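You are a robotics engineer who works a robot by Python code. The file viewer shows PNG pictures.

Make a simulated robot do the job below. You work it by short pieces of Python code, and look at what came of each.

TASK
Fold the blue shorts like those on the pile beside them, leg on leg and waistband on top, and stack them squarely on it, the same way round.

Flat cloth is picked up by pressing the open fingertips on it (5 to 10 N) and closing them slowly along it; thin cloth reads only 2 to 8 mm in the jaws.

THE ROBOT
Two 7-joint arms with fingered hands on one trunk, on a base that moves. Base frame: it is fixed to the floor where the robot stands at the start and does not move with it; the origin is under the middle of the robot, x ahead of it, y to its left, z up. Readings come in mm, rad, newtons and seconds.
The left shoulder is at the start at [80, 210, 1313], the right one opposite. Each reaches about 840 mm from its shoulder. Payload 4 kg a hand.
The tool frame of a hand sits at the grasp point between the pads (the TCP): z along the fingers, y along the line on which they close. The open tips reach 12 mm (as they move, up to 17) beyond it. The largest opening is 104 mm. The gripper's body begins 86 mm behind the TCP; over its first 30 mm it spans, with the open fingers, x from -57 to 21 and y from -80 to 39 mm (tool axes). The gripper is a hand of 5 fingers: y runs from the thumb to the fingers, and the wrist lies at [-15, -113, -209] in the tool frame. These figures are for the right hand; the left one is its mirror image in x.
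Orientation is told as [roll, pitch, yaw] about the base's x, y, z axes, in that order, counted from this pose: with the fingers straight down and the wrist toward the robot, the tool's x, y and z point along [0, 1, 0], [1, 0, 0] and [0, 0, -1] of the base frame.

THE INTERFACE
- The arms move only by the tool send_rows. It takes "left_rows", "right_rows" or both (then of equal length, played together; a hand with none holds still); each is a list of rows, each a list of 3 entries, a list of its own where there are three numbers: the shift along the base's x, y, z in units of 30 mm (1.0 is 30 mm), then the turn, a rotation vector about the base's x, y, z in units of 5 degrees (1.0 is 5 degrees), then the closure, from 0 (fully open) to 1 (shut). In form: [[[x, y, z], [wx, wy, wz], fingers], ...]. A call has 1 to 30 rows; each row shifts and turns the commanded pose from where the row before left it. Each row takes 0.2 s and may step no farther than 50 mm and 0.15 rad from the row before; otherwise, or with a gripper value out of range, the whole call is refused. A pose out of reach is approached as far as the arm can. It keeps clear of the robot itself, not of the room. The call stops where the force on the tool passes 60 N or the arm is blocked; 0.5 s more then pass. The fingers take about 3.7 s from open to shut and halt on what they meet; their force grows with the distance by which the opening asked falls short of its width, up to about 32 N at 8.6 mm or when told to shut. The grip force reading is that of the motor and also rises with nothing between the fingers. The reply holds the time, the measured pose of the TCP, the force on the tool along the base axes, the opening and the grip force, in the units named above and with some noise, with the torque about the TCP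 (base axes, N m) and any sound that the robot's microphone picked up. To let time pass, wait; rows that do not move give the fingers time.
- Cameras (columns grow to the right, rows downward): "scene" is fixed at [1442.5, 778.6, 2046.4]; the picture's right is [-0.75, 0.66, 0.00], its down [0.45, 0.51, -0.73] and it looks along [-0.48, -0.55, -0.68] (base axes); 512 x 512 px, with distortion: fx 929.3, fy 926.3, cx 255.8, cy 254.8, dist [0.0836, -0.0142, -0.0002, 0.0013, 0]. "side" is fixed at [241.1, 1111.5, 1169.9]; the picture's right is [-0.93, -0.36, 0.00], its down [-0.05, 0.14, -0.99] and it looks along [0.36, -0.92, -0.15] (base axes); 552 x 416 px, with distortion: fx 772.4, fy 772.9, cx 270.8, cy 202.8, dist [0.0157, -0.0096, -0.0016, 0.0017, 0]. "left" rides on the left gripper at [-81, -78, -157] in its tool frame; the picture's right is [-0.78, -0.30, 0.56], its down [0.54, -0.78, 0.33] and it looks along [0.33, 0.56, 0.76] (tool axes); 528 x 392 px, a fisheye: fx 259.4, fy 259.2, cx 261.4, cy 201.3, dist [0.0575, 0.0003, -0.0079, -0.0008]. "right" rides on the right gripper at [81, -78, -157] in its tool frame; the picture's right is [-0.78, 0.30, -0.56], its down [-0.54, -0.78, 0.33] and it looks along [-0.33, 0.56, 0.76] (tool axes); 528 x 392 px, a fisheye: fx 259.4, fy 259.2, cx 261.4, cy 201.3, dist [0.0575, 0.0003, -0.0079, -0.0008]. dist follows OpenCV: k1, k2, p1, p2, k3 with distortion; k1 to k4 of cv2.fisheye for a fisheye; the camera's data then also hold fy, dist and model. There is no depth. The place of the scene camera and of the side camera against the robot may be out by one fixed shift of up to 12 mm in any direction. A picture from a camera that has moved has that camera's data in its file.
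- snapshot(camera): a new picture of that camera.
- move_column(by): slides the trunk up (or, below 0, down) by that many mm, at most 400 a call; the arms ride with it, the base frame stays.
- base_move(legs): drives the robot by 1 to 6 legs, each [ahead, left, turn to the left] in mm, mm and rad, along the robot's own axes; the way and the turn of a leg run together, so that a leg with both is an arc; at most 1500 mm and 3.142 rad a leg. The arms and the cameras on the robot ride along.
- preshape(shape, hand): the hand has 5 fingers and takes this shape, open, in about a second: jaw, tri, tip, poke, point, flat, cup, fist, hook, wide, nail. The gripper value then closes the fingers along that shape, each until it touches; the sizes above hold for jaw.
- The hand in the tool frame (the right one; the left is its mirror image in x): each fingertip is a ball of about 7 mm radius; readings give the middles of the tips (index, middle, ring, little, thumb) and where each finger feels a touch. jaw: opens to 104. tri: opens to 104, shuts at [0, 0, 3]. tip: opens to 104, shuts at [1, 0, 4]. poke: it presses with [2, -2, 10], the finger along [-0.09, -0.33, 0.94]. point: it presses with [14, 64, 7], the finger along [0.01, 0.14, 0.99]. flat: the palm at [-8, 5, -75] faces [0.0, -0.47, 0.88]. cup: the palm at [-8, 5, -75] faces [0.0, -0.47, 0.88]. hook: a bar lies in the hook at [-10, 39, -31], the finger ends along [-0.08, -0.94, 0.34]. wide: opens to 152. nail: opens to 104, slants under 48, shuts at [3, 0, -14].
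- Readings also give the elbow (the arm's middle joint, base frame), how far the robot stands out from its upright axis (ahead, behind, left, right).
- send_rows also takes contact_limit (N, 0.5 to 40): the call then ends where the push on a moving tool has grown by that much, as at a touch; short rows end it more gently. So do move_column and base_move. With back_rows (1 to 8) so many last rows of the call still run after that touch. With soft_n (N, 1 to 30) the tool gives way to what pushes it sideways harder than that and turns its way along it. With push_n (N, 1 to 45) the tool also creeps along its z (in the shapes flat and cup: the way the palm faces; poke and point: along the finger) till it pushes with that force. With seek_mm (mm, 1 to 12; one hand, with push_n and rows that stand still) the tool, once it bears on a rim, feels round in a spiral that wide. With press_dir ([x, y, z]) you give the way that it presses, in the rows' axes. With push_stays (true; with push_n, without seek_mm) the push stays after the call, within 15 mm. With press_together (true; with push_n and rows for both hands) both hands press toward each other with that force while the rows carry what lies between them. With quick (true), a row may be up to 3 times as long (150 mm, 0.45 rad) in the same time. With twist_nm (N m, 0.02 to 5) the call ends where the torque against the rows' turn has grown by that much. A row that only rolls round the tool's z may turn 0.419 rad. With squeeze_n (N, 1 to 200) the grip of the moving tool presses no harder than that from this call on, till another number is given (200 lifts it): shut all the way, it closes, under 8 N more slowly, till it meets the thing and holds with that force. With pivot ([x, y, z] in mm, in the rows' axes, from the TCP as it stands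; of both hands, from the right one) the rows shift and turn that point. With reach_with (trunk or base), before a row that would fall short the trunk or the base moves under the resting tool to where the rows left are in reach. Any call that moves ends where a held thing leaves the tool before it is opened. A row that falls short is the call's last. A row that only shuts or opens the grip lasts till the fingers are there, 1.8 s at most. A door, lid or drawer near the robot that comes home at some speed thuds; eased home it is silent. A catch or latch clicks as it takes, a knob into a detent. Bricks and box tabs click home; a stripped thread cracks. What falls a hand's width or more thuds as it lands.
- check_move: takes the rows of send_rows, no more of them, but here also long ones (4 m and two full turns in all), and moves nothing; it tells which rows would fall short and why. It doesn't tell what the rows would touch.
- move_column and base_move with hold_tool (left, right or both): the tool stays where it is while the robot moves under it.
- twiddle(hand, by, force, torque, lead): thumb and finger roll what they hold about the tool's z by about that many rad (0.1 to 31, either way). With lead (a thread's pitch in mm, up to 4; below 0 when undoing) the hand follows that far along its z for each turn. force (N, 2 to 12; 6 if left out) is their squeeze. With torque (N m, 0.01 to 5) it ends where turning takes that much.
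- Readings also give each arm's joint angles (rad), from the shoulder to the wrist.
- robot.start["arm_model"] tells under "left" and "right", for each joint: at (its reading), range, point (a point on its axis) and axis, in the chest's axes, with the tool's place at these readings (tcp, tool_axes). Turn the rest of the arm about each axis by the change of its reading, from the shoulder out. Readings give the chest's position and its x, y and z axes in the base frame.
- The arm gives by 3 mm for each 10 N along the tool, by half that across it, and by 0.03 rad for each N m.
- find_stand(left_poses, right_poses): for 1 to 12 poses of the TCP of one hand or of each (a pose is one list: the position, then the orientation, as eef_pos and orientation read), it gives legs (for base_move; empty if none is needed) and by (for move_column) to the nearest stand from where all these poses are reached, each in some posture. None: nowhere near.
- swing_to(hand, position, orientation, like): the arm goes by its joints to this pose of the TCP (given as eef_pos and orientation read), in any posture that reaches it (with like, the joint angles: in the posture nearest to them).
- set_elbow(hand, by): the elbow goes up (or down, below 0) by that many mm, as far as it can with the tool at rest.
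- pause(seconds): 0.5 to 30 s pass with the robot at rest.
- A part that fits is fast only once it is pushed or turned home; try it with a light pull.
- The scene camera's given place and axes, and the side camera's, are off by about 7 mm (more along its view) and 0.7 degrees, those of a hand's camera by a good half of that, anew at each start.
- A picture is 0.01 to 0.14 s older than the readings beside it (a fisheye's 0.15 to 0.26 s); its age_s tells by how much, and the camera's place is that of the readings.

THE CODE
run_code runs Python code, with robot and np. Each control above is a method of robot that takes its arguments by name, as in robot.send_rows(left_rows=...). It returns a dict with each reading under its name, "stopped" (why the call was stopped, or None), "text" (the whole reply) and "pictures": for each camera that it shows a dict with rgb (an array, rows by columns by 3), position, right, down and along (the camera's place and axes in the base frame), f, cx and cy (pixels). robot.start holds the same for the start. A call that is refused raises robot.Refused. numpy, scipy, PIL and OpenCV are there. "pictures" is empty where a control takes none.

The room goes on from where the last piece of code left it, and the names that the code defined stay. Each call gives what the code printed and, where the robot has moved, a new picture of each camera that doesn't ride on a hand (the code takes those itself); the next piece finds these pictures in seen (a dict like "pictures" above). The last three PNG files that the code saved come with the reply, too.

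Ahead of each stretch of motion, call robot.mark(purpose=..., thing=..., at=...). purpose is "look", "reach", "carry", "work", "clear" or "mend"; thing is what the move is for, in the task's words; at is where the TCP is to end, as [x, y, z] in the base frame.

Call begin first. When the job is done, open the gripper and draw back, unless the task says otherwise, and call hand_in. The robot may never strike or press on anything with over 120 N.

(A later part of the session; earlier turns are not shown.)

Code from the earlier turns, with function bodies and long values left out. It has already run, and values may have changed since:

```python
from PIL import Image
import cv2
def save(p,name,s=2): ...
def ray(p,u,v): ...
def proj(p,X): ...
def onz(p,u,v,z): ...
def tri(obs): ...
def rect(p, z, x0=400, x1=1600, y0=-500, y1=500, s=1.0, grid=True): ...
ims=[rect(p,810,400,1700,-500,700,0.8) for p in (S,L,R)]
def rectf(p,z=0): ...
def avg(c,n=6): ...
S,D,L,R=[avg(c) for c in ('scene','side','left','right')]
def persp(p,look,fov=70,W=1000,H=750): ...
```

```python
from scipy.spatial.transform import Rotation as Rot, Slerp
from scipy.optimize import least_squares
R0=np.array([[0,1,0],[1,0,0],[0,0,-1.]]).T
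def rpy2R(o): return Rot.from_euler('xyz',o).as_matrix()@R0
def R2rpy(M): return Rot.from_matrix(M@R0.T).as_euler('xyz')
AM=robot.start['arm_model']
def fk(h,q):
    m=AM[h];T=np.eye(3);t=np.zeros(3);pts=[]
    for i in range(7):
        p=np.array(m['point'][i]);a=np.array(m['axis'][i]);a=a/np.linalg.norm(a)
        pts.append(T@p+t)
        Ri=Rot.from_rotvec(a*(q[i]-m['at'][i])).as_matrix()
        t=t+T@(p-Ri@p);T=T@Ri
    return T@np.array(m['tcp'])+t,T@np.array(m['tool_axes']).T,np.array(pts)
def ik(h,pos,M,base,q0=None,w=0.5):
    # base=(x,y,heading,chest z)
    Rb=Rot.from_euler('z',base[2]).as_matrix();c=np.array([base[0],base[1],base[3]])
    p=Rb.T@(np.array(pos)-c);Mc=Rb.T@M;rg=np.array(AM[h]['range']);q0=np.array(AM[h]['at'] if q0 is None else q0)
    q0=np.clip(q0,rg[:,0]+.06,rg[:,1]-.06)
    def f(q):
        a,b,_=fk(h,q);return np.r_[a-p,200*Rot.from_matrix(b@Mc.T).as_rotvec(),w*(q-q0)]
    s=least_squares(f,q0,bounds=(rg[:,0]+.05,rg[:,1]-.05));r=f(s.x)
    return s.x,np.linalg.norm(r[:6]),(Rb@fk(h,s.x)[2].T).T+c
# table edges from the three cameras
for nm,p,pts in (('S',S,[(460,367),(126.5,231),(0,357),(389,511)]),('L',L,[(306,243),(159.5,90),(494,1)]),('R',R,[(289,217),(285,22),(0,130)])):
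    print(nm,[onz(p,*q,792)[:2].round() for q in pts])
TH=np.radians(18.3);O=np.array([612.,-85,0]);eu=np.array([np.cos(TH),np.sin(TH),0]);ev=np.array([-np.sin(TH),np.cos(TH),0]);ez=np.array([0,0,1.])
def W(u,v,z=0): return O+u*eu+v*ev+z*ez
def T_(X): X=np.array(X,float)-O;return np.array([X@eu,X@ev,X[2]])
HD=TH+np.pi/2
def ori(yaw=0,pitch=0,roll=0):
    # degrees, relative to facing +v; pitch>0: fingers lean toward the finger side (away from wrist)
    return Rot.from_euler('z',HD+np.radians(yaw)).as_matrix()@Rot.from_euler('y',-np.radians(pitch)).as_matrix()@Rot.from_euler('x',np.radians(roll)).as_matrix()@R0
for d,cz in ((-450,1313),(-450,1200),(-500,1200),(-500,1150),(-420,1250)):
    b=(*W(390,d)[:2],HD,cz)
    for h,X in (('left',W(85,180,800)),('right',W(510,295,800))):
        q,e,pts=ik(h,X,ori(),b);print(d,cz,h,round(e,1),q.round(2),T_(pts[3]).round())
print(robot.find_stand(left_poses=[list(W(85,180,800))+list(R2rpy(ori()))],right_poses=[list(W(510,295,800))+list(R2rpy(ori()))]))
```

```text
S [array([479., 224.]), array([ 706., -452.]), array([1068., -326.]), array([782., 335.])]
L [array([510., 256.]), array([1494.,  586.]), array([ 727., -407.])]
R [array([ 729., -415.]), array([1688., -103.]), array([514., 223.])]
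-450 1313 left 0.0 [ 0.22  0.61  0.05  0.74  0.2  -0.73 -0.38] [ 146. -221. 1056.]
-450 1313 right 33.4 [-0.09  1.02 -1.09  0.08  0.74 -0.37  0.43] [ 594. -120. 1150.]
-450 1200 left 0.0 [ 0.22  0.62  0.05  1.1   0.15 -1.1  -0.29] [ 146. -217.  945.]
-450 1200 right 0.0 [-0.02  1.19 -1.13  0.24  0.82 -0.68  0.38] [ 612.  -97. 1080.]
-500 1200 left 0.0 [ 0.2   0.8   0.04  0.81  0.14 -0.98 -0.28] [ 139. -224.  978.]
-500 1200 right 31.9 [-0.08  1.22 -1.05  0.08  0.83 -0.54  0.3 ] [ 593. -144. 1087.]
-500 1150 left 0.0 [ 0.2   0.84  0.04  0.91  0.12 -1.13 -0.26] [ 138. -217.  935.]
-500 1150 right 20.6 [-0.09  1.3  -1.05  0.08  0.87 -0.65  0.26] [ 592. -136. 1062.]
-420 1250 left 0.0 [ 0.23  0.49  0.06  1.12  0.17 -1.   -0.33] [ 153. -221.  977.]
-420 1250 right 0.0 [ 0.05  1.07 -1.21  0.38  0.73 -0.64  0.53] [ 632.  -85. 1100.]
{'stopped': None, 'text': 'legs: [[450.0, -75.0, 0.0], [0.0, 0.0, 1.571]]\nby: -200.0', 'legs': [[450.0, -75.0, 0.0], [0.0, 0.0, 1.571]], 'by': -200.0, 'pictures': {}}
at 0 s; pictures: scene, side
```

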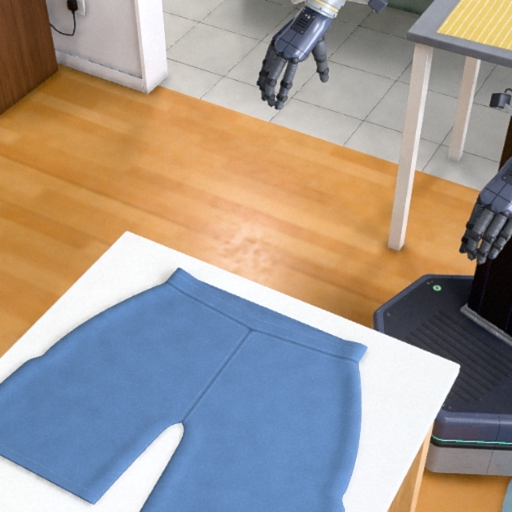

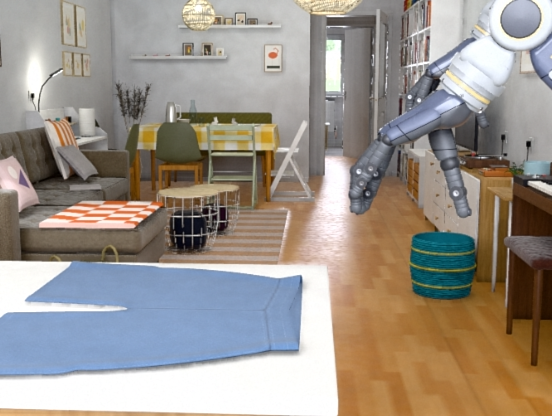

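```python
def twist(p0,p1):
    dth=p1[2]-p0[2];c,s=np.cos(p0[2]),np.sin(p0[2]);d=np.array([[c,s],[-s,c]])@(np.array(p1[:2])-np.array(p0[:2]))
    if abs(dth)<1e-4: return [float(d[0]),float(d[1]),float(dth)]
    V=np.array([[np.sin(dth),-(1-np.cos(dth))],[1-np.cos(dth),np.sin(dth)]])/dth
    v=np.linalg.solve(V,d);return [float(v[0]),float(v[1]),float(dth)]
goal=[*W(390,-800)[:2],HD];tw=twist([-2.8,.3,-.001],goal);print(goal,tw)
LOG=[]
def show(r):
    global last; last=r;LOG.append(r)
    print('t',r['t'],'stopped',r['stopped'],'base',r['robot x, y, heading'],'uv',T_([*r['robot x, y, heading'][:2],0])[:2].round(),'chest',r['chest position'])
    for h in('left','right'):
        print(h,'uvz',T_(r[h+'_eef_pos']).round(1),'rpy',r[h+'_orientation'],'F',r[h+'_force'],'w',r[h+'_grip_width'],'gf',r[h+'_grip_force'],'q',r[h+'_joint angles'])
robot.mark(purpose='reach',thing='blue shorts',at=[float(x) for x in W(510,295,800)])
r=robot.base_move(legs=[[x*0.5 for x in tw]]);show(r);print(r['text'])
V1={c:avg(c,4) for c in('scene','side','left','right')}
save(V1['left'],'l.png');save(V1['right'],'r.png')
```

```text
[np.float64(1233.4699010542665), np.float64(-722.0833242862352), np.float64(1.890191579909859)] [162.35954480024296, -1661.891893297473, 1.8911915799098589]
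t 4.5 stopped None base [431.2, -676.2, 0.952] uv [-357. -505.] chest [439.2, -673.8, 1313.0]
left uvz [-134.6  -83.5 1031.6] rpy [0.002, 0.002, 0.949] F [0.3, 0.2, -2.1] w 103.6 gf 0.0 q [0.08, 0.175, 0.0, 2.187, 0.049, -1.717, -0.058]
right uvz [ 130.3 -401.  1111.4] rpy [0.003, 0.003, 0.951] F [-0.5, -1.4, 1.4] w 103.6 gf 0.1 q [0.97, 1.051, -1.197, 2.129, 0.744, -1.709, 0.784]
t: 4.5
left_eef_pos: [510.4, -206.5, 1031.6]
left_orientation: [0.002, 0.002, 0.949]
left_force: [0.3, 0.2, -2.1]
left_moment: [-0.08, -0.17, -0.05]
left_grip_width: 103.6
left_grip_force: 0.0
left_shape: jaw
left_fingertips: [[-6.4, 58.5, 3.4], [11.3, 58.9, 4.4], [28.8, 60.5, 0.2], [42.8, 56.5, -18.9], [-0.4, -58.9, 2.0]]
left_joint angles: [0.08, 0.175, 0.0, 2.187, 0.049, -1.717, -0.058]
left_elbow: [328.0, -460.0, 1014.0]
right_eef_pos: [861.6, -424.8, 1111.4]
right_orientation: [0.003, 0.003, 0.951]
right_force: [-0.5, -1.4, 1.4]
right_moment: [0.12, -0.18, -0.06]
right_grip_width: 103.6
right_grip_force: 0.1
right_shape: jaw
right_fingertips: [[6.8, 57.3, 2.7], [-11.0, 59.6, 3.8], [-27.9, 60.4, 0.2], [-42.9, 56.0, -19.3], [0.8, -59.2, 1.7]]
right_joint angles: [0.97, 1.051, -1.197, 2.129, 0.744, -1.709, 0.784]
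right_elbow: [909.0, -756.0, 1158.0]
trunk travel left (down, up): [-688.0, 152.0]
robot x, y, heading: [431.2, -676.2, 0.952]
stands out: [530.0, 270.0, 280.0, 510.0]
chest position: [439.2, -673.8, 1313.0]
chest axes: [[0.5815, 0.8135, -0.0026], [-0.8135, 0.5815, 0.0021], [0.0032, 0.0009, 1.0]]
cut short: leg 1
at 5 s; pictures: scene, side, l.png, r.png
```

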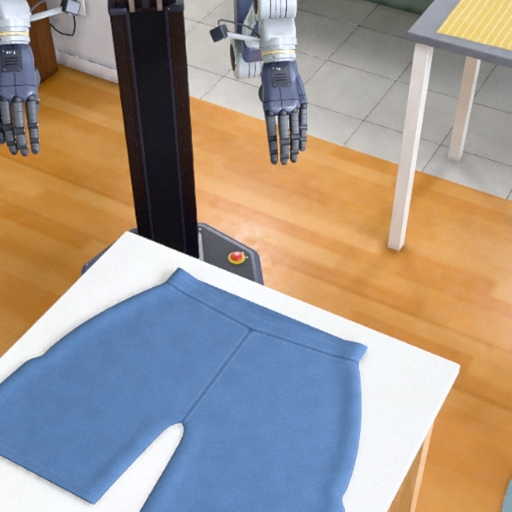

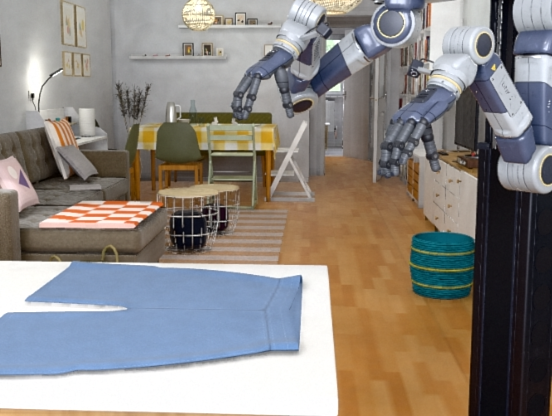

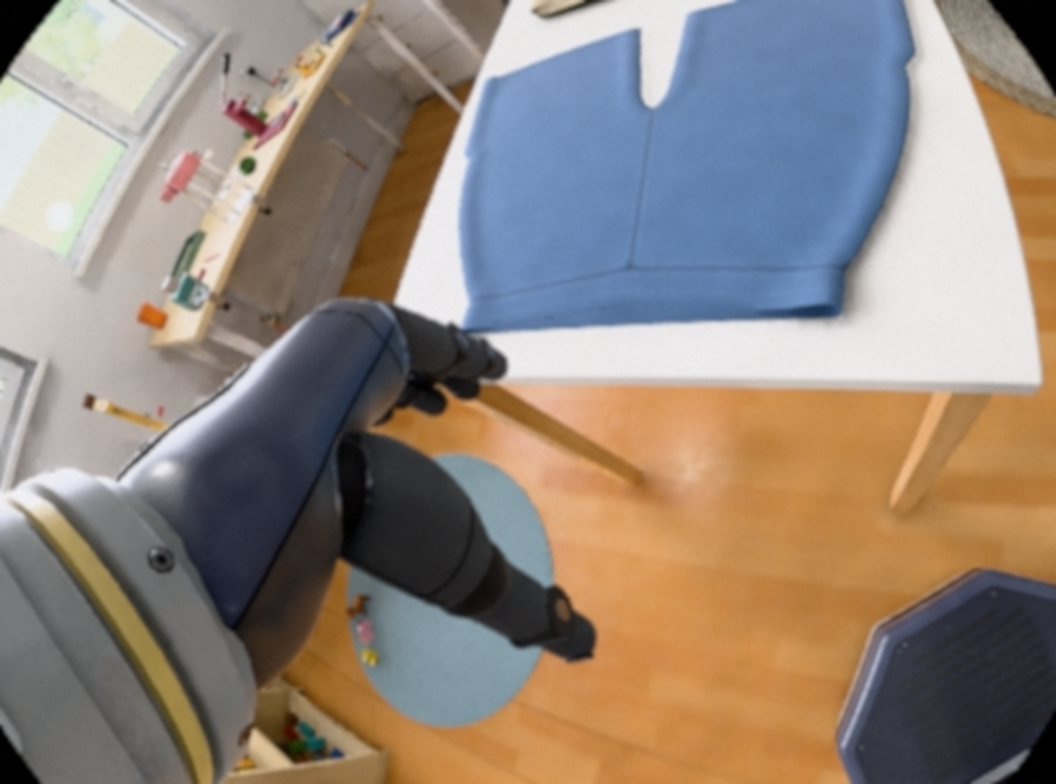

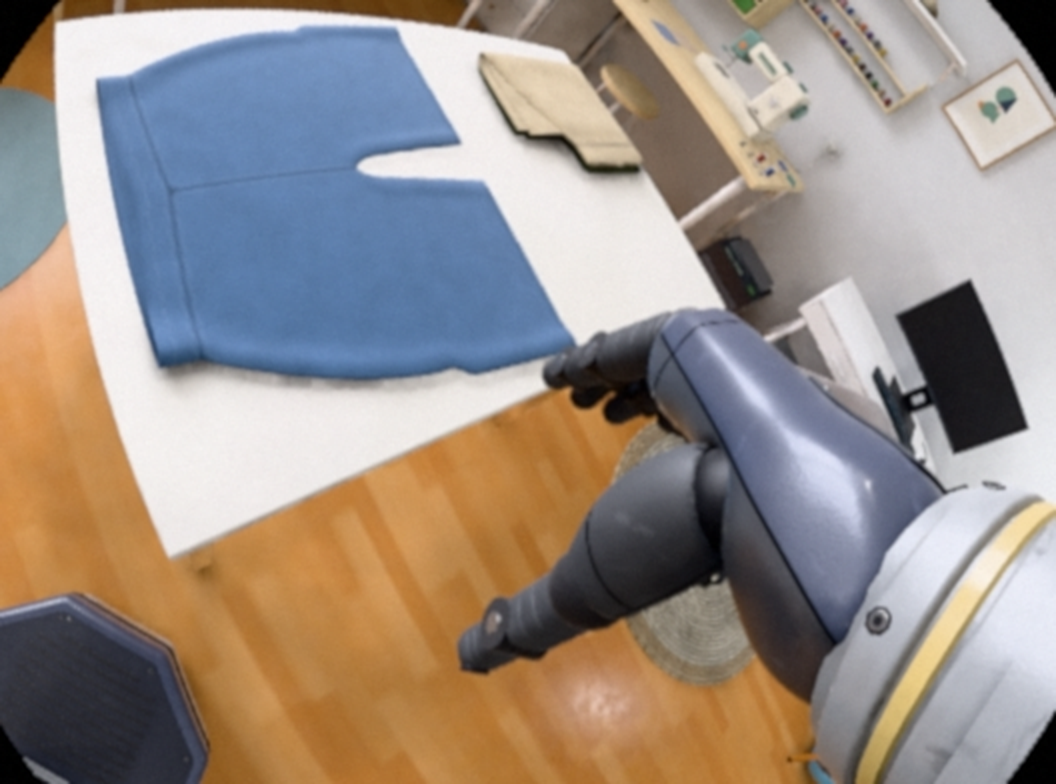

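```python
b=last['robot x, y, heading'];tw=twist(b,[*W(410,-800)[:2],HD]);print(tw)
r=robot.base_move(legs=[tw,[250,0,0]]);show(r);print(r['text'][-120:])
V2={c:avg(c,4) for c in('scene','side','left','right')}
save(V2['left'],'l.png');save(V2['right'],'r.png')
```

```text
[86.45982157621319, -848.7677972712853, 0.938191579909859]
t 10.8 stopped None base [1175.4, -478.9, 1.902] uv [ 411. -551.] chest [1174.4, -469.2, 1313.0]
left uvz [ 197.2 -124.3 1030.9] rpy [0.0, 0.003, 1.897] F [-0.7, -0.6, -0.8] w 103.6 gf 0.1 q [0.079, 0.171, 0.0, 2.196, 0.047, -1.721, -0.056]
right uvz [ 609.8  -94.3 1111.2] rpy [0.002, 0.005, 1.897] F [-1.4, 0.5, 1.0] w 103.6 gf 0.0 q [0.977, 1.051, -1.196, 2.14, 0.747, -1.712, 0.785]
9.2, 1313.0]
chest axes: [[-0.3213, 0.947, -0.0058], [-0.947, -0.3213, 0.0004], [-0.0015, 0.0056, 1.0]]
cut short: leg 1
at 11 s; pictures: scene, side, l.png, r.png
```

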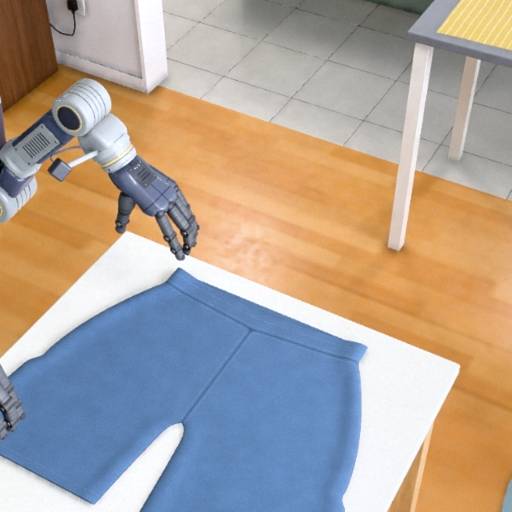

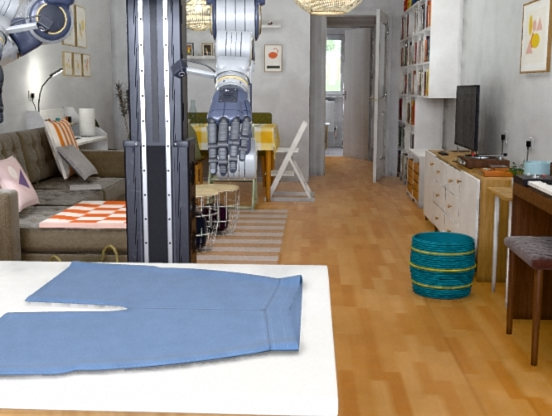

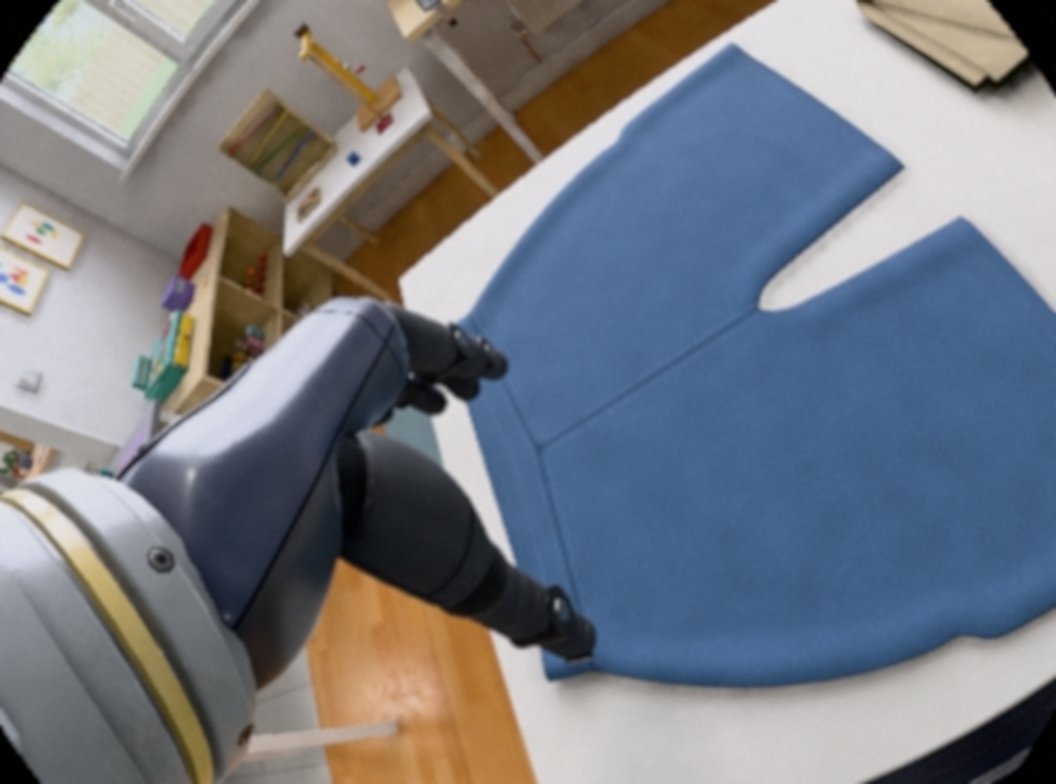

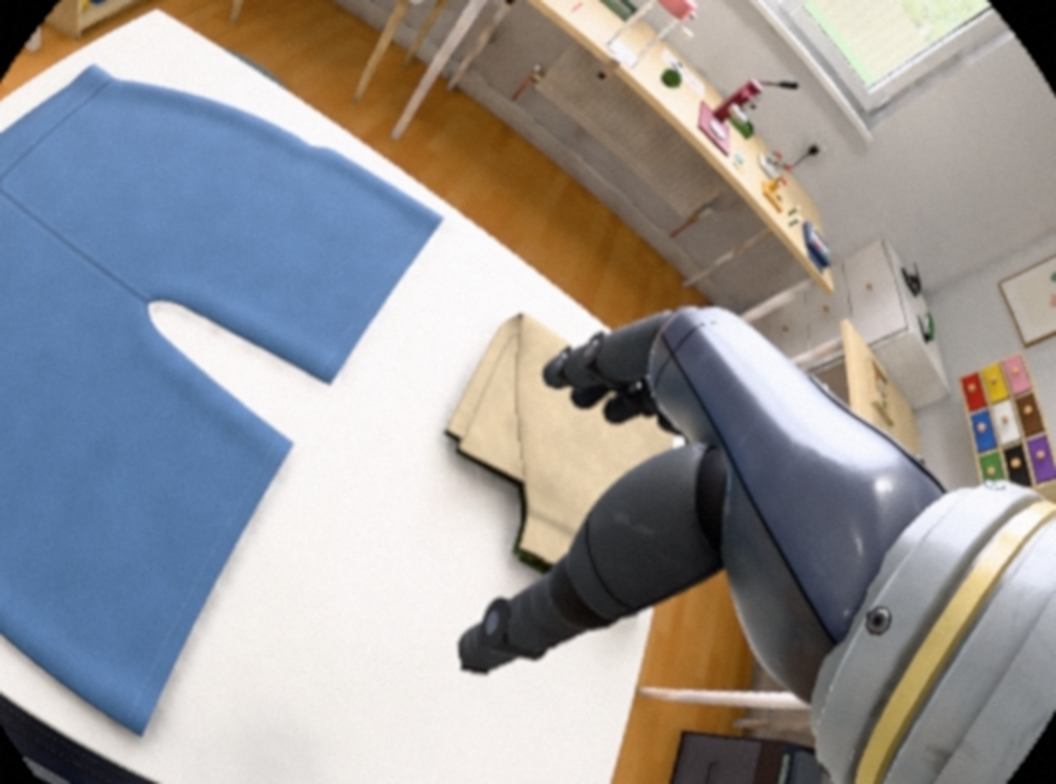

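```python
OBS=[('left',L,0,dict(A=(685,316),B=(900,44),C=(613,94),J=(760,143),LO=(397,230),LI=(516,96),RI=(548,63),TNL=(612,486),TFL=(319,180),TNR=(987,2))),
('right',R,0,dict(A=(128,247),B=(478,360),C=(370,134),J=(327,261),LI=(374,54),RI=(415,74),RO=(560,146),TNR=(578,435),TFR=(570,44))),
('left',V1['left'],1,dict(B=(840,316),C=(653,108),J=(630,266),LO=(489,78),LI=(639,29),RI=(688,14),TNR=(1042,384))),
('right',V1['right'],1,dict(A=(97,79),B=(160,366),C=(357,167),J=(172,189),LO=(397,29),LI=(461,143),RI=(485,181),TNL=(56,19),TNR=(171,557),TFL=(565,49))),
('left',V2['left'],2,dict(B=(548,680),C=(759,305),J=(539,448),LO=(732,43),LI=(905,166),RI=(961,216),TNL=(399,279))),
('right',V2['right'],2,dict(A=(93,64),C=(149,304),LO=(443,219),LI=(331,384),RI=(293,443),RO=(142,736),TNL=(156,10))),
('scene',S,-1,dict(A=(735,695),B=(358,535),C=(364,846),J=(503,659),RI=(190,1008),TNL=(920,733),TNR=(252,462))),
('side',D,-1,dict(A=(599,700),B=(604,550),C=(256,618),J=(533,620),RI=(50,602),RO=(145,522),TNR=(654,531)))]
CAMS=['left','right','scene','side']
def corr(p,c):
    q=dict(p);M=np.array([p['right'],p['down'],p['along']]).T
    q['position']=p['position']+M@c[:3];M2=M@Rot.from_rotvec(c[3:]*1e-3).as_matrix()
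    q['right'],q['down'],q['along']=M2.T;return q
def BA(OBS,extra=None):
    names=sorted({k for o in OBS for k in o[3]});X0=[]
    for n in names:
        ob=[(o[1],o[3][n][0]/2-.25,o[3][n][1]/2-.25) for o in OBS if n in o[3]]
        X0.append(tri(ob)[0] if len(ob)>1 else onz(*ob[0],795))
    x0=np.r_[np.zeros(24),np.ravel(X0),790]
    def f(x):
        res=[];C=x[:24].reshape(4,6);X=dict(zip(names,x[24:-1].reshape(-1,3)))
        for cam,p,st,ob in OBS:
            q=corr(p,C[CAMS.index(cam)]);ks=list(ob)
            res+=list(((proj(q,np.array([X[k] for k in ks]))-(np.array([ob[k] for k in ks])/2-.25))/0.7).ravel())
        res+=list((C/np.array([[3]*3+[5]*3]*2+[[9]*3+[8]*3]*2)).ravel())
        res+=[(X[k][2]-x[-1])/1 for k in names if k[0]=='T']
        if extra: res+=extra(X,x[-1])
        return np.array(res)
    s=least_squares(f,x0,loss='soft_l1',f_scale=1.5);x=s.x
    print('rms',np.sqrt(np.mean(f(x)**2)),'table z',x[-1]);print(x[:24].reshape(4,6).round(1))
    return dict(zip(CAMS,x[:24].reshape(4,6))),dict(zip(names,x[24:-1].reshape(-1,3))),x[-1]
CAL,PT,ZT=BA(OBS)
for k,v in PT.items(): print(k,v.round(1),T_(v).round(1))
def rectT(p,z,u0=-50,u1=1100,v0=-400,v1=400,s=1.0,grid=50):
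    # as the robot sees it: right=+u, up=+v
    U,V=np.meshgrid(np.arange(u0,u1,1/s),np.arange(v1,v0,-1/s))
    X=O+U[...,None]*eu+V[...,None]*ev+z*ez;uv=proj(p,X).astype(np.float32)
    im=cv2.remap(p['rgb'],uv[...,0],uv[...,1],cv2.INTER_CUBIC)
    if grid:
        ov=im.copy()
        for u in range(int(np.ceil(u0/grid))*grid,u1,grid): c=int((u-u0)*s);cv2.line(ov,(c,0),(c,im.shape[0]),(255,0,0),1)
        for v in range(int(np.ceil(v0/grid))*grid,v1,grid): c=int((v1-v)*s);cv2.line(ov,(0,c),(im.shape[1],c),(255,0,0),1)
        im=cv2.addWeighted(ov,.25,im,.75,0)
        for u in range(int(np.ceil(u0/grid))*grid,u1,grid): cv2.putText(im,str(u),(int((u-u0)*s)+2,12),0,.4,(255,0,0),1)
        for v in range(int(np.ceil(v0/grid))*grid,v1,grid): cv2.putText(im,str(v),(2,int((v1-v)*s)-2),0,.4,(255,0,0),1)
    return im
def cc(V,c): return corr(V[c],CAL[c])
Image.fromarray(rectT(cc(V2,'left'),ZT+8)).save('a.png')
Image.fromarray(rectT(cc(V2,'right'),ZT+8)).save('b.png')
Image.fromarray(rectT(cc(V1,'right'),ZT+35,550,1100,-100,400,2)).save('c.png')
```

```text
rms 0.937810245141481 table z 790.4540935300372
[[  5.1   6.2  -5.1 -11.9   7.9  -8.5]
 [ -4.2   2.2  -3.4   0.3  -2.3  -5. ]
 [ -1.7   0.4  -3.5 -16.    7.6   1.7]
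 [ -3.5  -5.8   3.1  -7.6  -9.    0.2]]
A [592.3 124.7 800.6] [ 47.1 205.3 800.6]
B [ 718.1 -245.8  806.1] [  50.2 -186.   806.1]
C [931.5  32.2 797. ] [340.2  11.  797. ]
J [713.8 -42.2 798.7] [110.1   8.7 798.7]
LI [1099.9  129.9  794.9] [530.7  50.8 794.9]
LO [1010.4  389.9  801.4] [527.4 325.8 801.4]
RI [1121.8   59.9  797.2] [529.5 -22.5 797.2]
RO [1214.9 -207.2  802.4] [ 534.  -305.3  802.4]
TFL [1448.7  582.1  790.4] [1003.8  370.7  790.4]
TFR [1675.7  -92.9  790.5] [1007.4 -341.5  790.5]
TNL [495.3 253.2 790.8] [ -4.6 357.8 790.8]
TNR [ 722.1 -410.8  790.1] [   2.3 -343.9  790.1]
at 11 s; pictures: a.png, b.png, c.png
```

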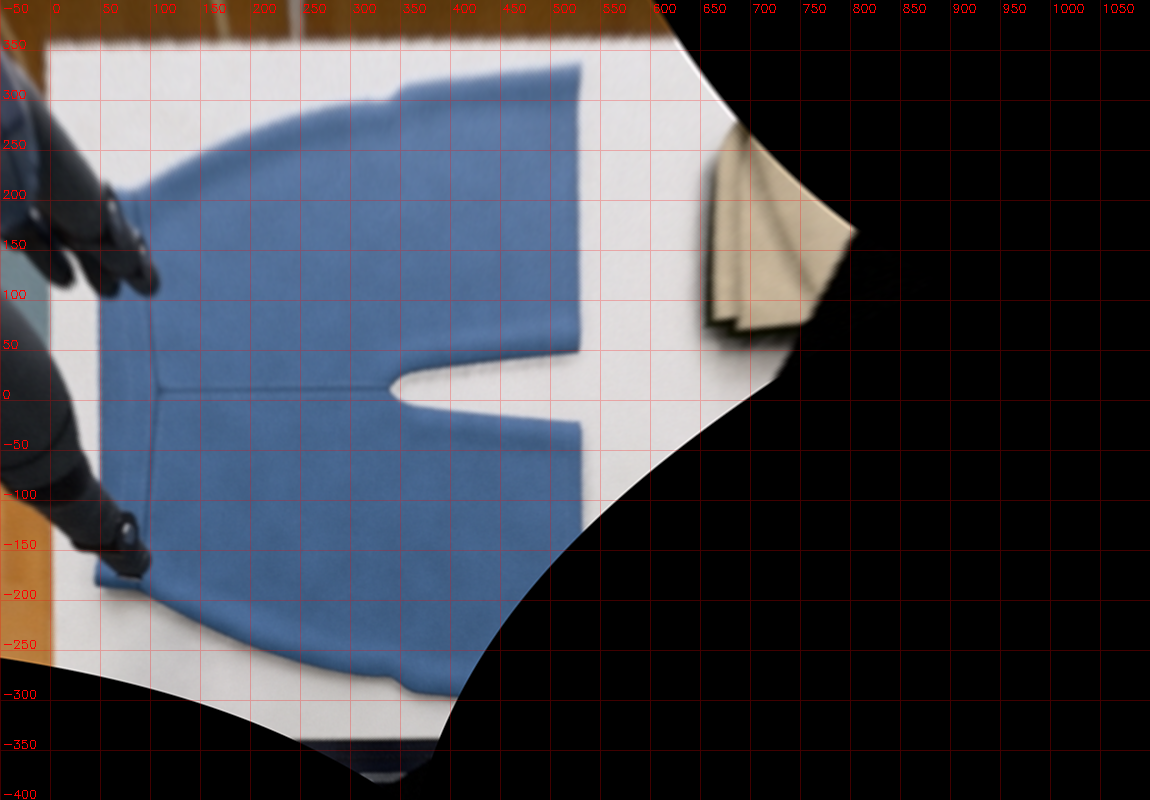

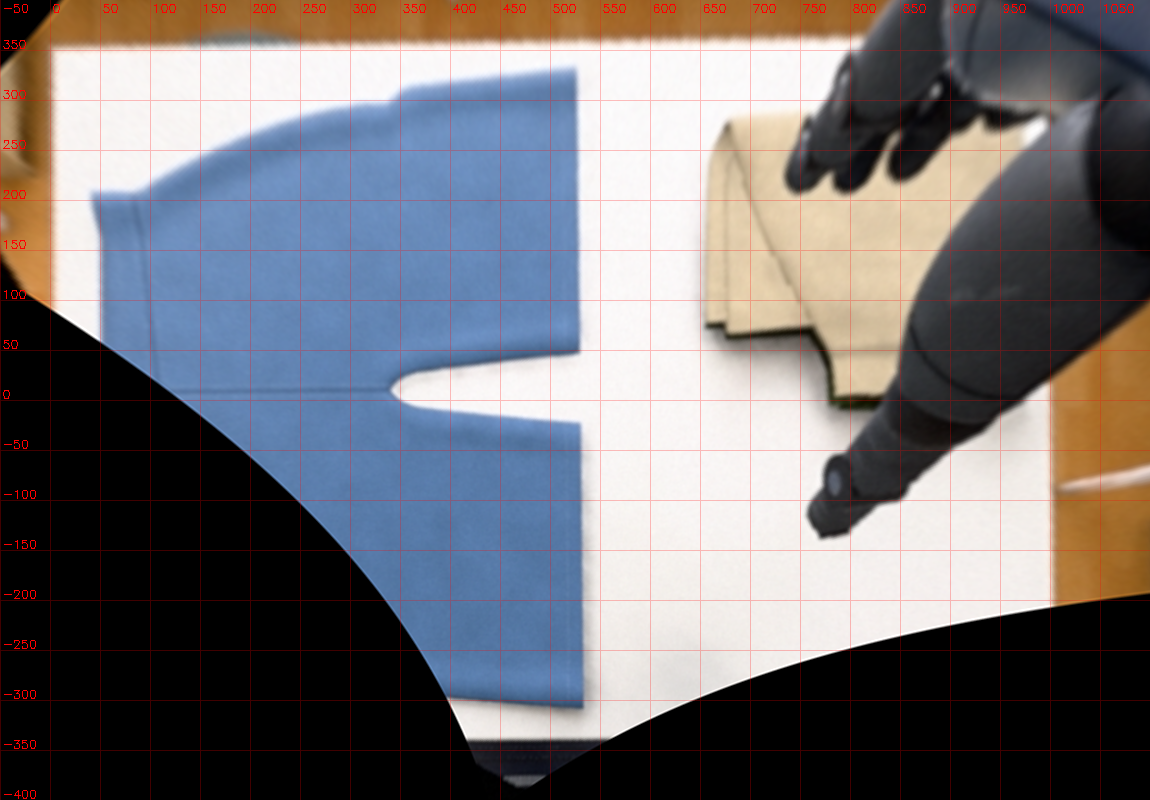

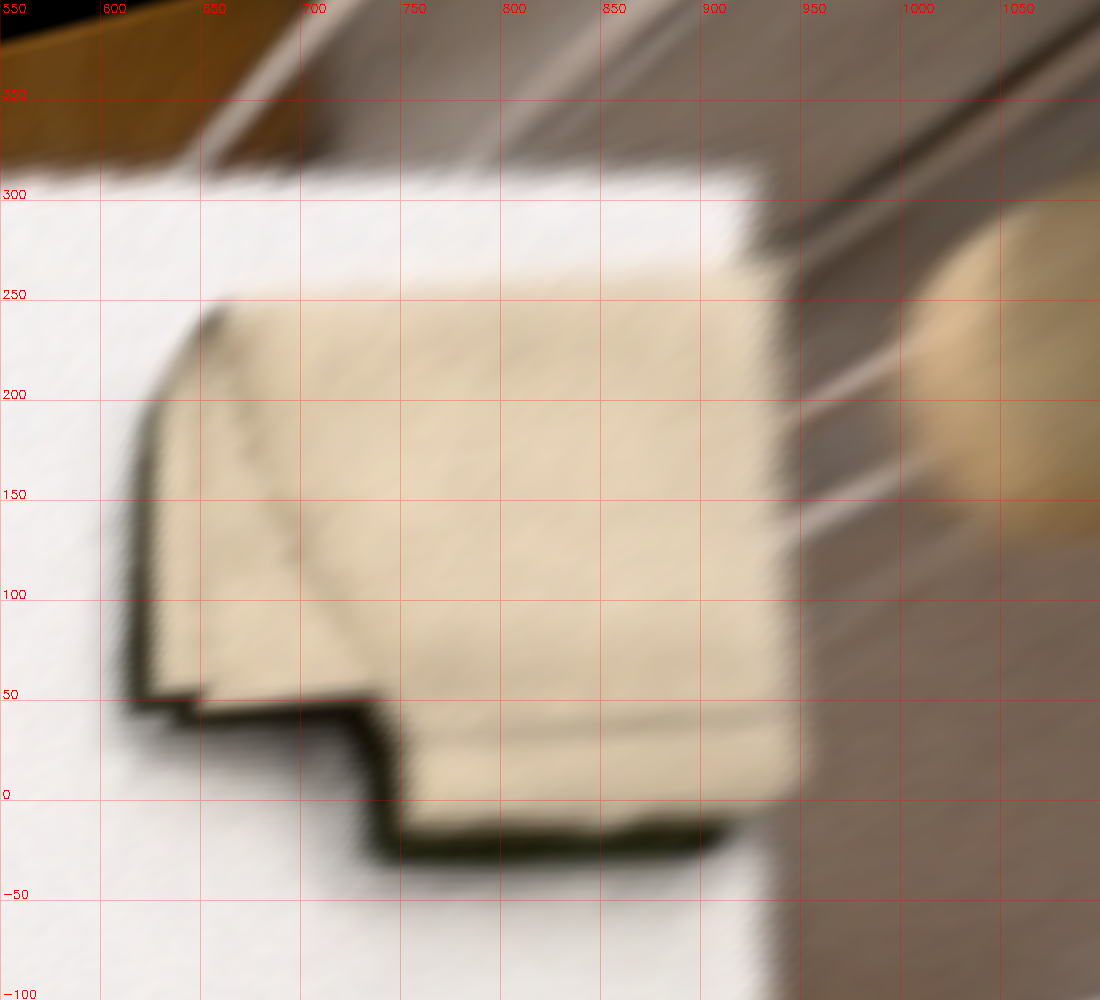

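```python
def crop(p,x0,y0,x1,y1,s,name):
    im=cv2.resize(p['rgb'][y0:y1,x0:x1],None,fx=s,fy=s,interpolation=cv2.INTER_CUBIC)
    for x in range((x0+9)//10*10,x1,10): c=int((x-x0+.5)*s);cv2.line(im,(c,0),(c,8),(255,0,0),1);cv2.putText(im,str(x),(c-10,20),0,.35,(255,0,0),1)
    for y in range((y0+9)//10*10,y1,10): c=int((y-y0+.5)*s);cv2.line(im,(0,c),(8,c),(255,0,0),1);cv2.putText(im,str(y),(10,c+4),0,.35,(255,0,0),1)
    Image.fromarray(im).save(name)
crop(V2['right'],210,145,350,300,6,'a.png')
crop(V1['right'],230,15,330,95,10,'b.png')
crop(V2['left'],420,0,528,60,10,'c.png')
```

```text
at 11 s; pictures: a.png, b.png, c.png
```

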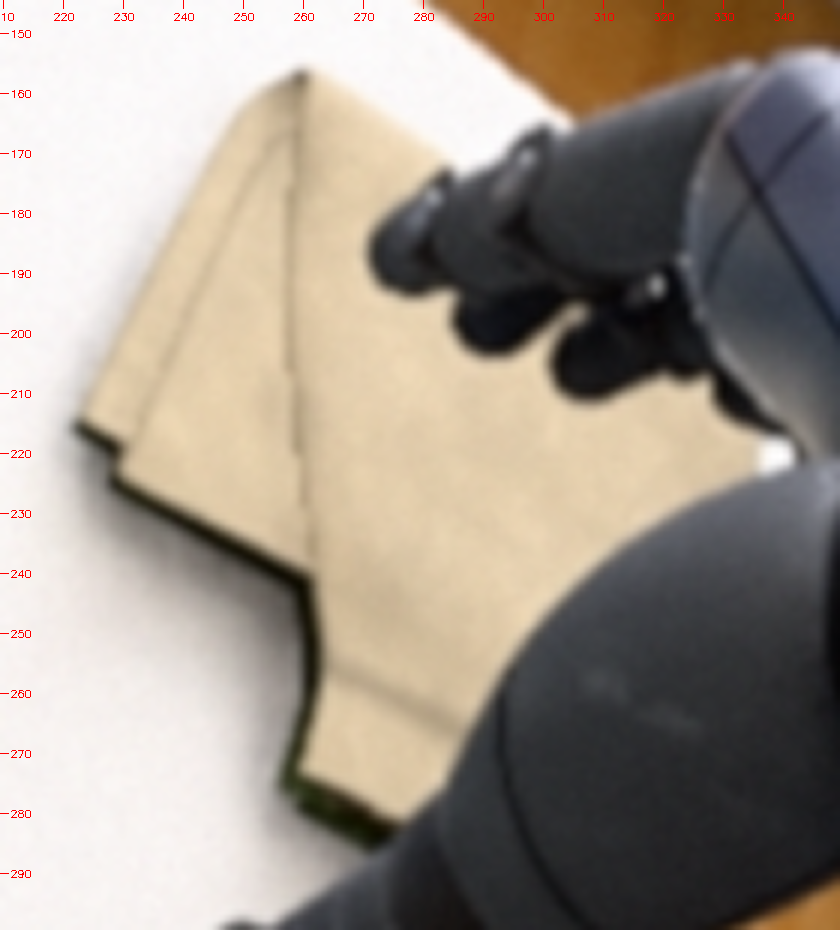

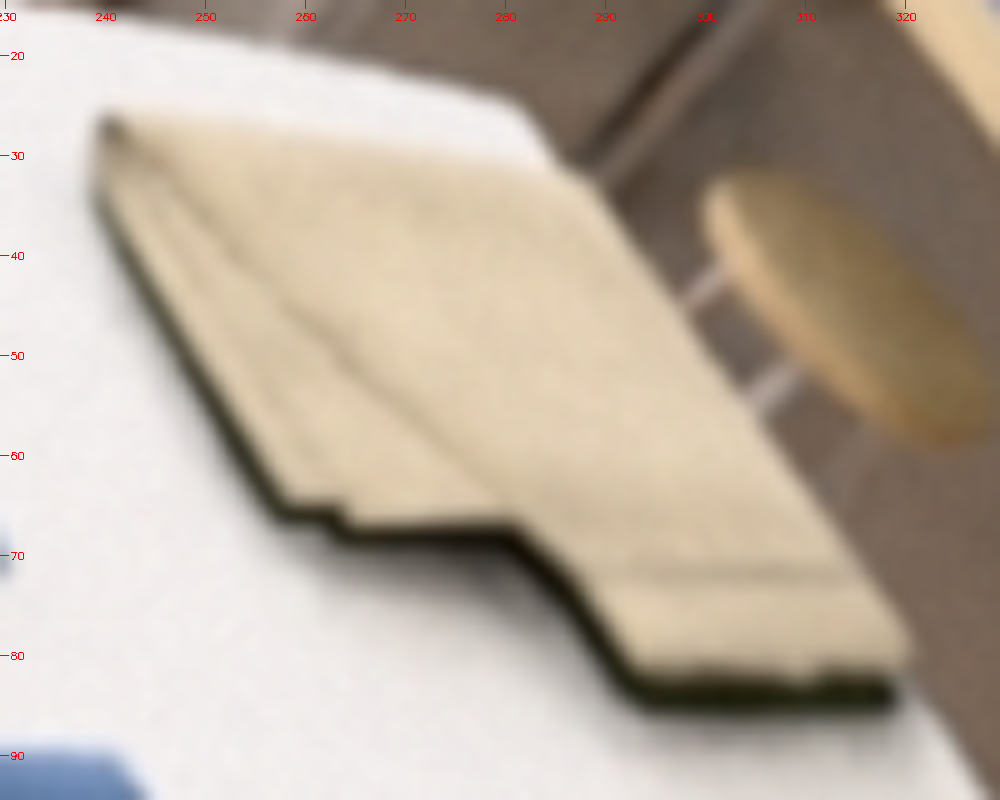

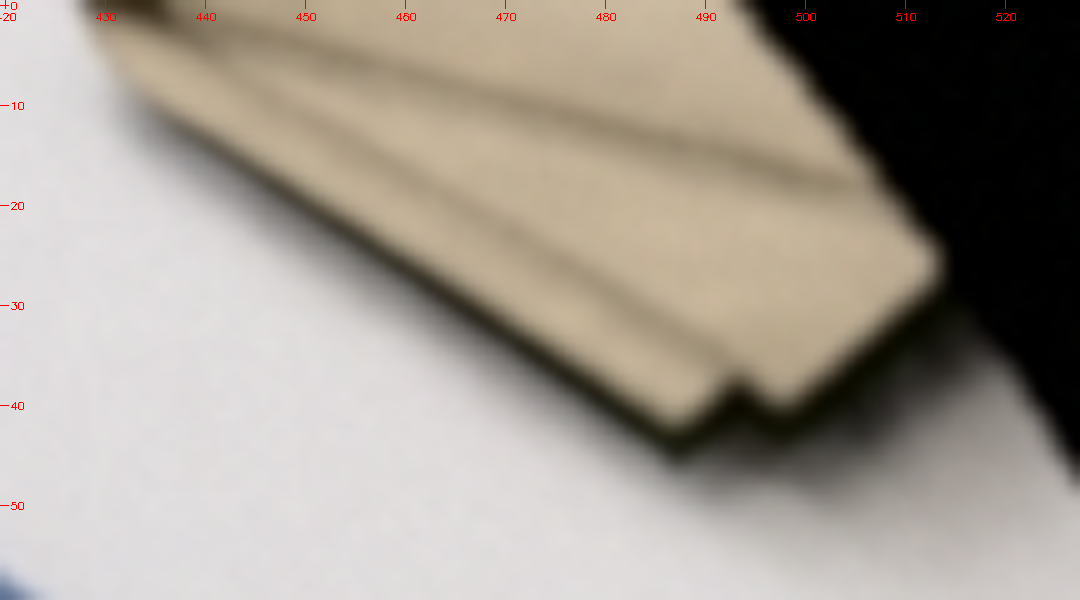

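```python
R1c,R2c,L2c,L0c=cc(V1,'right'),cc(V2,'right'),cc(V2,'left'),corr(L,CAL['left'])
def tt(obs):
    X,e=tri(obs);return T_(X).round(1),e
print('hem low',tt([(R2c,222.8,214),(R1c,257.6,64.8),(L2c,487,42.8),(L0c,229.5,44)]))
print('hem up',tt([(R2c,228.8,223.5),(R1c,264.5,67.2),(L2c,497.8,40.8)]))
print('waist near',tt([(R2c,259,273),(R1c,293.5,81.3),(L0c,228.5,26)]))
print('fold near',tt([(R2c,260.5,156),(R1c,240.5,26),(L0c,195.5,79)]))
print('fold far',tt([(R1c,288,32.5),(L0c,169.5,70.5)]))
print('waist far',tt([(R1c,320.3,80),(L0c,208.5,24.5)]))
crop(L,160,15,245,95,11,'a.png')
Image.fromarray(rectT(R1c,812,550,1100,-100,400,2)).save('b.png')
Image.fromarray(rectT(R2c,812,550,1100,-100,400,2)).save('c.png')
```

```text
hem low (array([653.4,  74.2, 810.1]), [2.2, 5.6, 2.4, 9.7])
hem up (array([673.2,  61.4, 809.2]), [0.3, 0.9, 1.1])
waist near (array([ 7.769e+02, -4.000e-01,  8.157e+02]), [2.7, 3.1, 5.7])
fold near (array([664.3, 248.3, 825.1]), [5.0, 3.3, 3.8])
fold far (array([945.8, 273.6, 822.9]), [1.7, 1.7])
waist far (array([959.6,  10.3, 820.9]), [4.0, 4.0])
at 11 s; pictures: a.png, b.png, c.png
```

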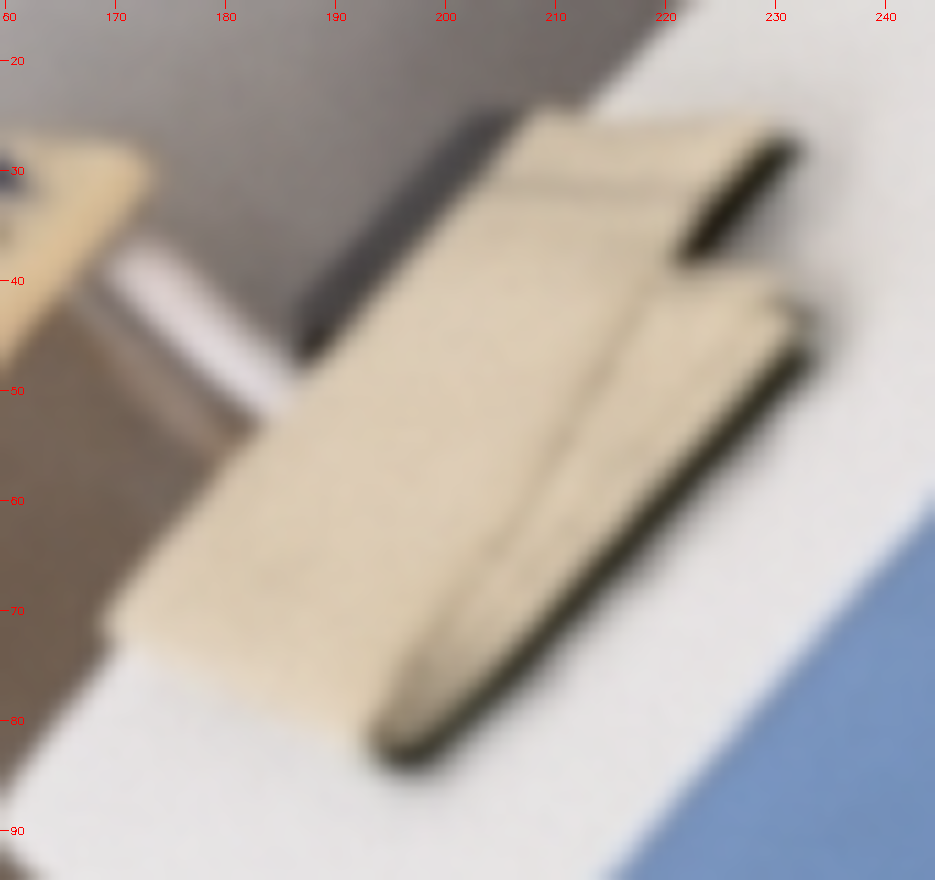

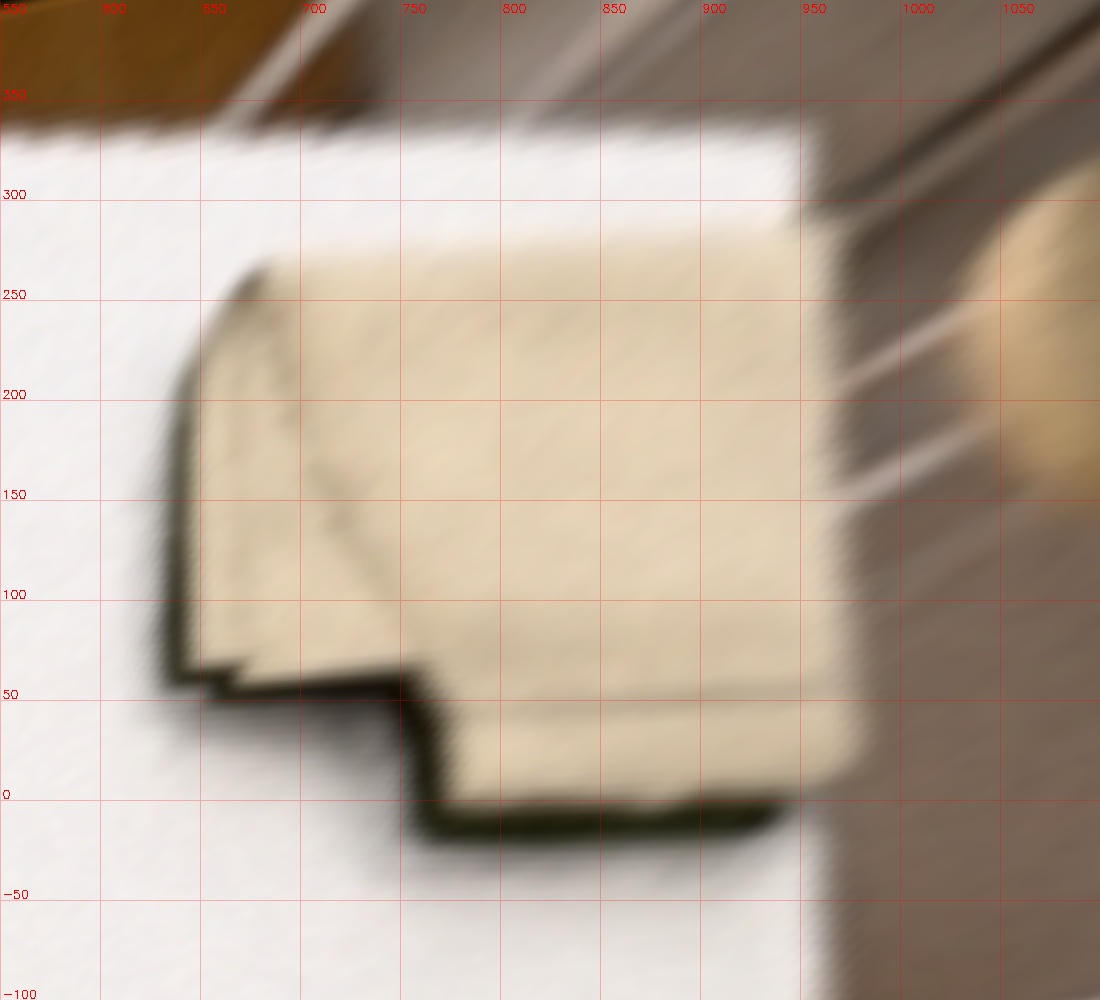

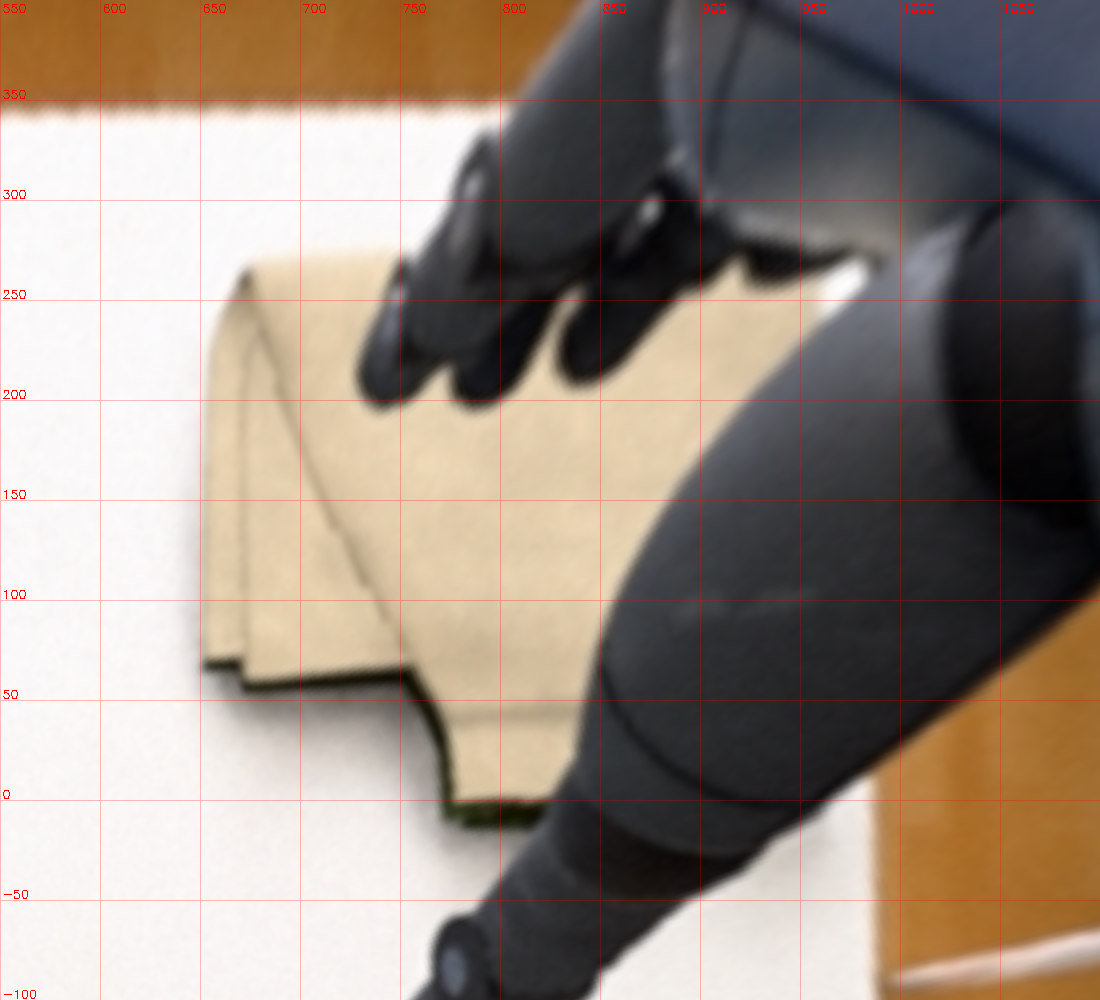

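```python
from scipy.interpolate import CubicSpline, PchipInterpolator
CMD={}
def pose(h): return np.array(last[h+'_eef_pos'],float),rpy2R(last[h+'_orientation'])
GR={'left':0.,'right':0.}
def mkrows(h,poses,start=None):
    p,M=pose(h) if start is None else start;rows=[]
    for P_,M_,g in poses:
        rows.append([[float(x) for x in (P_-p)/30],[float(x) for x in np.degrees(Rot.from_matrix(M_@M.T).as_rotvec())/5],float(np.clip(g,0,1))]);p,M=P_,M_
    return rows
def path(h,wps,n,ease=True,start=None,g0=None,ts=None):
    # wps: list of (pos,R,grip); smooth curve through them in n rows
    p,M=pose(h) if start is None else start
    Ps=[p]+[w[0] for w in wps];Ms=[M]+[w[1] for w in wps];Gs=[GR[h] if g0 is None else g0]+[w[2] for w in wps]
    if ts is None:
        d=[max(np.linalg.norm(Ps[i+1]-Ps[i]),250*Rot.from_matrix(Ms[i+1]@Ms[i].T).magnitude(),1e-3) for i in range(len(wps))]
        t=np.r_[0,np.cumsum(d)];t/=t[-1]
    else: t=np.r_[0,ts]
    s=np.arange(1,n+1)/n
    if ease: s=0.35*s+0.65*(0.5-0.5*np.cos(np.pi*s))
    s=np.clip(s,0,1)
    PT_=PchipInterpolator(t,np.array([T_(x) for x in Ps]))(s);MM=Slerp(t,Rot.from_matrix(Ms))(s).as_matrix();G=np.interp(s,t,Gs)
    return [(W(*PT_[i]),MM[i],G[i]) for i in range(n)]
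def go(l=None,r=None,check=False,**kw):
    a={}
    if l is not None: a['left_rows']=mkrows('left',l)
    if r is not None: a['right_rows']=mkrows('right',r)
    if check: return robot.check_move(**a)['text']
    res=robot.send_rows(**a,**kw)
    for h in('left','right'):
        if h+'_rows' in a: GR[h]=a[h+'_rows'][-1][2]
    show(res);tx=res['text'].split('\n');print([t for t in tx if not any(t.startswith(k) for k in('t:','left_e','right_e','left_o','right_o','left_j','right_j','left_s','right_s','left_g','right_g','left_for','right_for','trunk','robot x','stands','chest'))])
    return res
def mark(p,th,X): robot.mark(purpose=p,thing=th,at=[float(x) for x in X])
mark('reach','blue shorts',W(500,314,830))
b=last['robot x, y, heading'];r=robot.base_move(legs=[twist(b,[*W(405,-365)[:2],HD])]);show(r)
V3={c:avg(c,3) for c in('left','right')}
pl=path('left',[(W(85,190,880),ori(),.5),(W(75,196,835),ori(),.52)],12)
pr=path('right',[(W(510,300,890),ori(),.5),(W(500,314,835),ori(),.52)],12)
print(go(pl,pr,check=True))
print(go(pl+[(W(75,196,798),ori(),.52)],pr+[(W(500,314,798),ori(),.52)],check=True))
```

```text
t 13.1 stopped None base [1113.5, -300.9, 1.888] uv [ 408. -362.] chest [1112.2, -297.3, 1313.0]
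left uvz [ 197.3   63.9 1031.5] rpy [0.0, 0.002, 1.885] F [-0.7, 0.6, -0.8] w 103.6 gf 0.0 q [0.079, 0.176, -0.002, 2.187, 0.047, -1.717, -0.056]
right uvz [ 609.9   88.6 1111.8] rpy [0.002, 0.003, 1.887] F [0.1, -0.2, 0.4] w 103.6 gf 0.1 q [0.974, 1.051, -1.197, 2.131, 0.745, -1.707, 0.782]
every row is in reach
left fingertips at the last pose, as now bent (base frame): [[609.0, 180.0, 833.0], [593.0, 176.0, 832.0], [576.0, 172.0, 836.0], [563.0, 164.0, 855.0], [640.0, 67.0, 833.0]]
right fingertips at the last pose, as now bent (base frame): [[964.0, 422.0, 833.0], [980.0, 428.0, 832.0], [996.0, 434.0, 836.0], [1011.0, 436.0, 855.0], [1007.0, 313.0, 834.0]]
every row is in reach
left fingertips at the last pose, as now bent (base frame): [[609.0, 180.0, 796.0], [593.0, 176.0, 795.0], [576.0, 172.0, 799.0], [563.0, 164.0, 818.0], [640.0, 67.0, 796.0]]
right fingertips at the last pose, as now bent (base frame): [[964.0, 422.0, 796.0], [980.0, 428.0, 795.0], [996.0, 434.0, 799.0], [1011.0, 436.0, 818.0], [1007.0, 313.0, 797.0]]
at 13 s; pictures: scene, side
```

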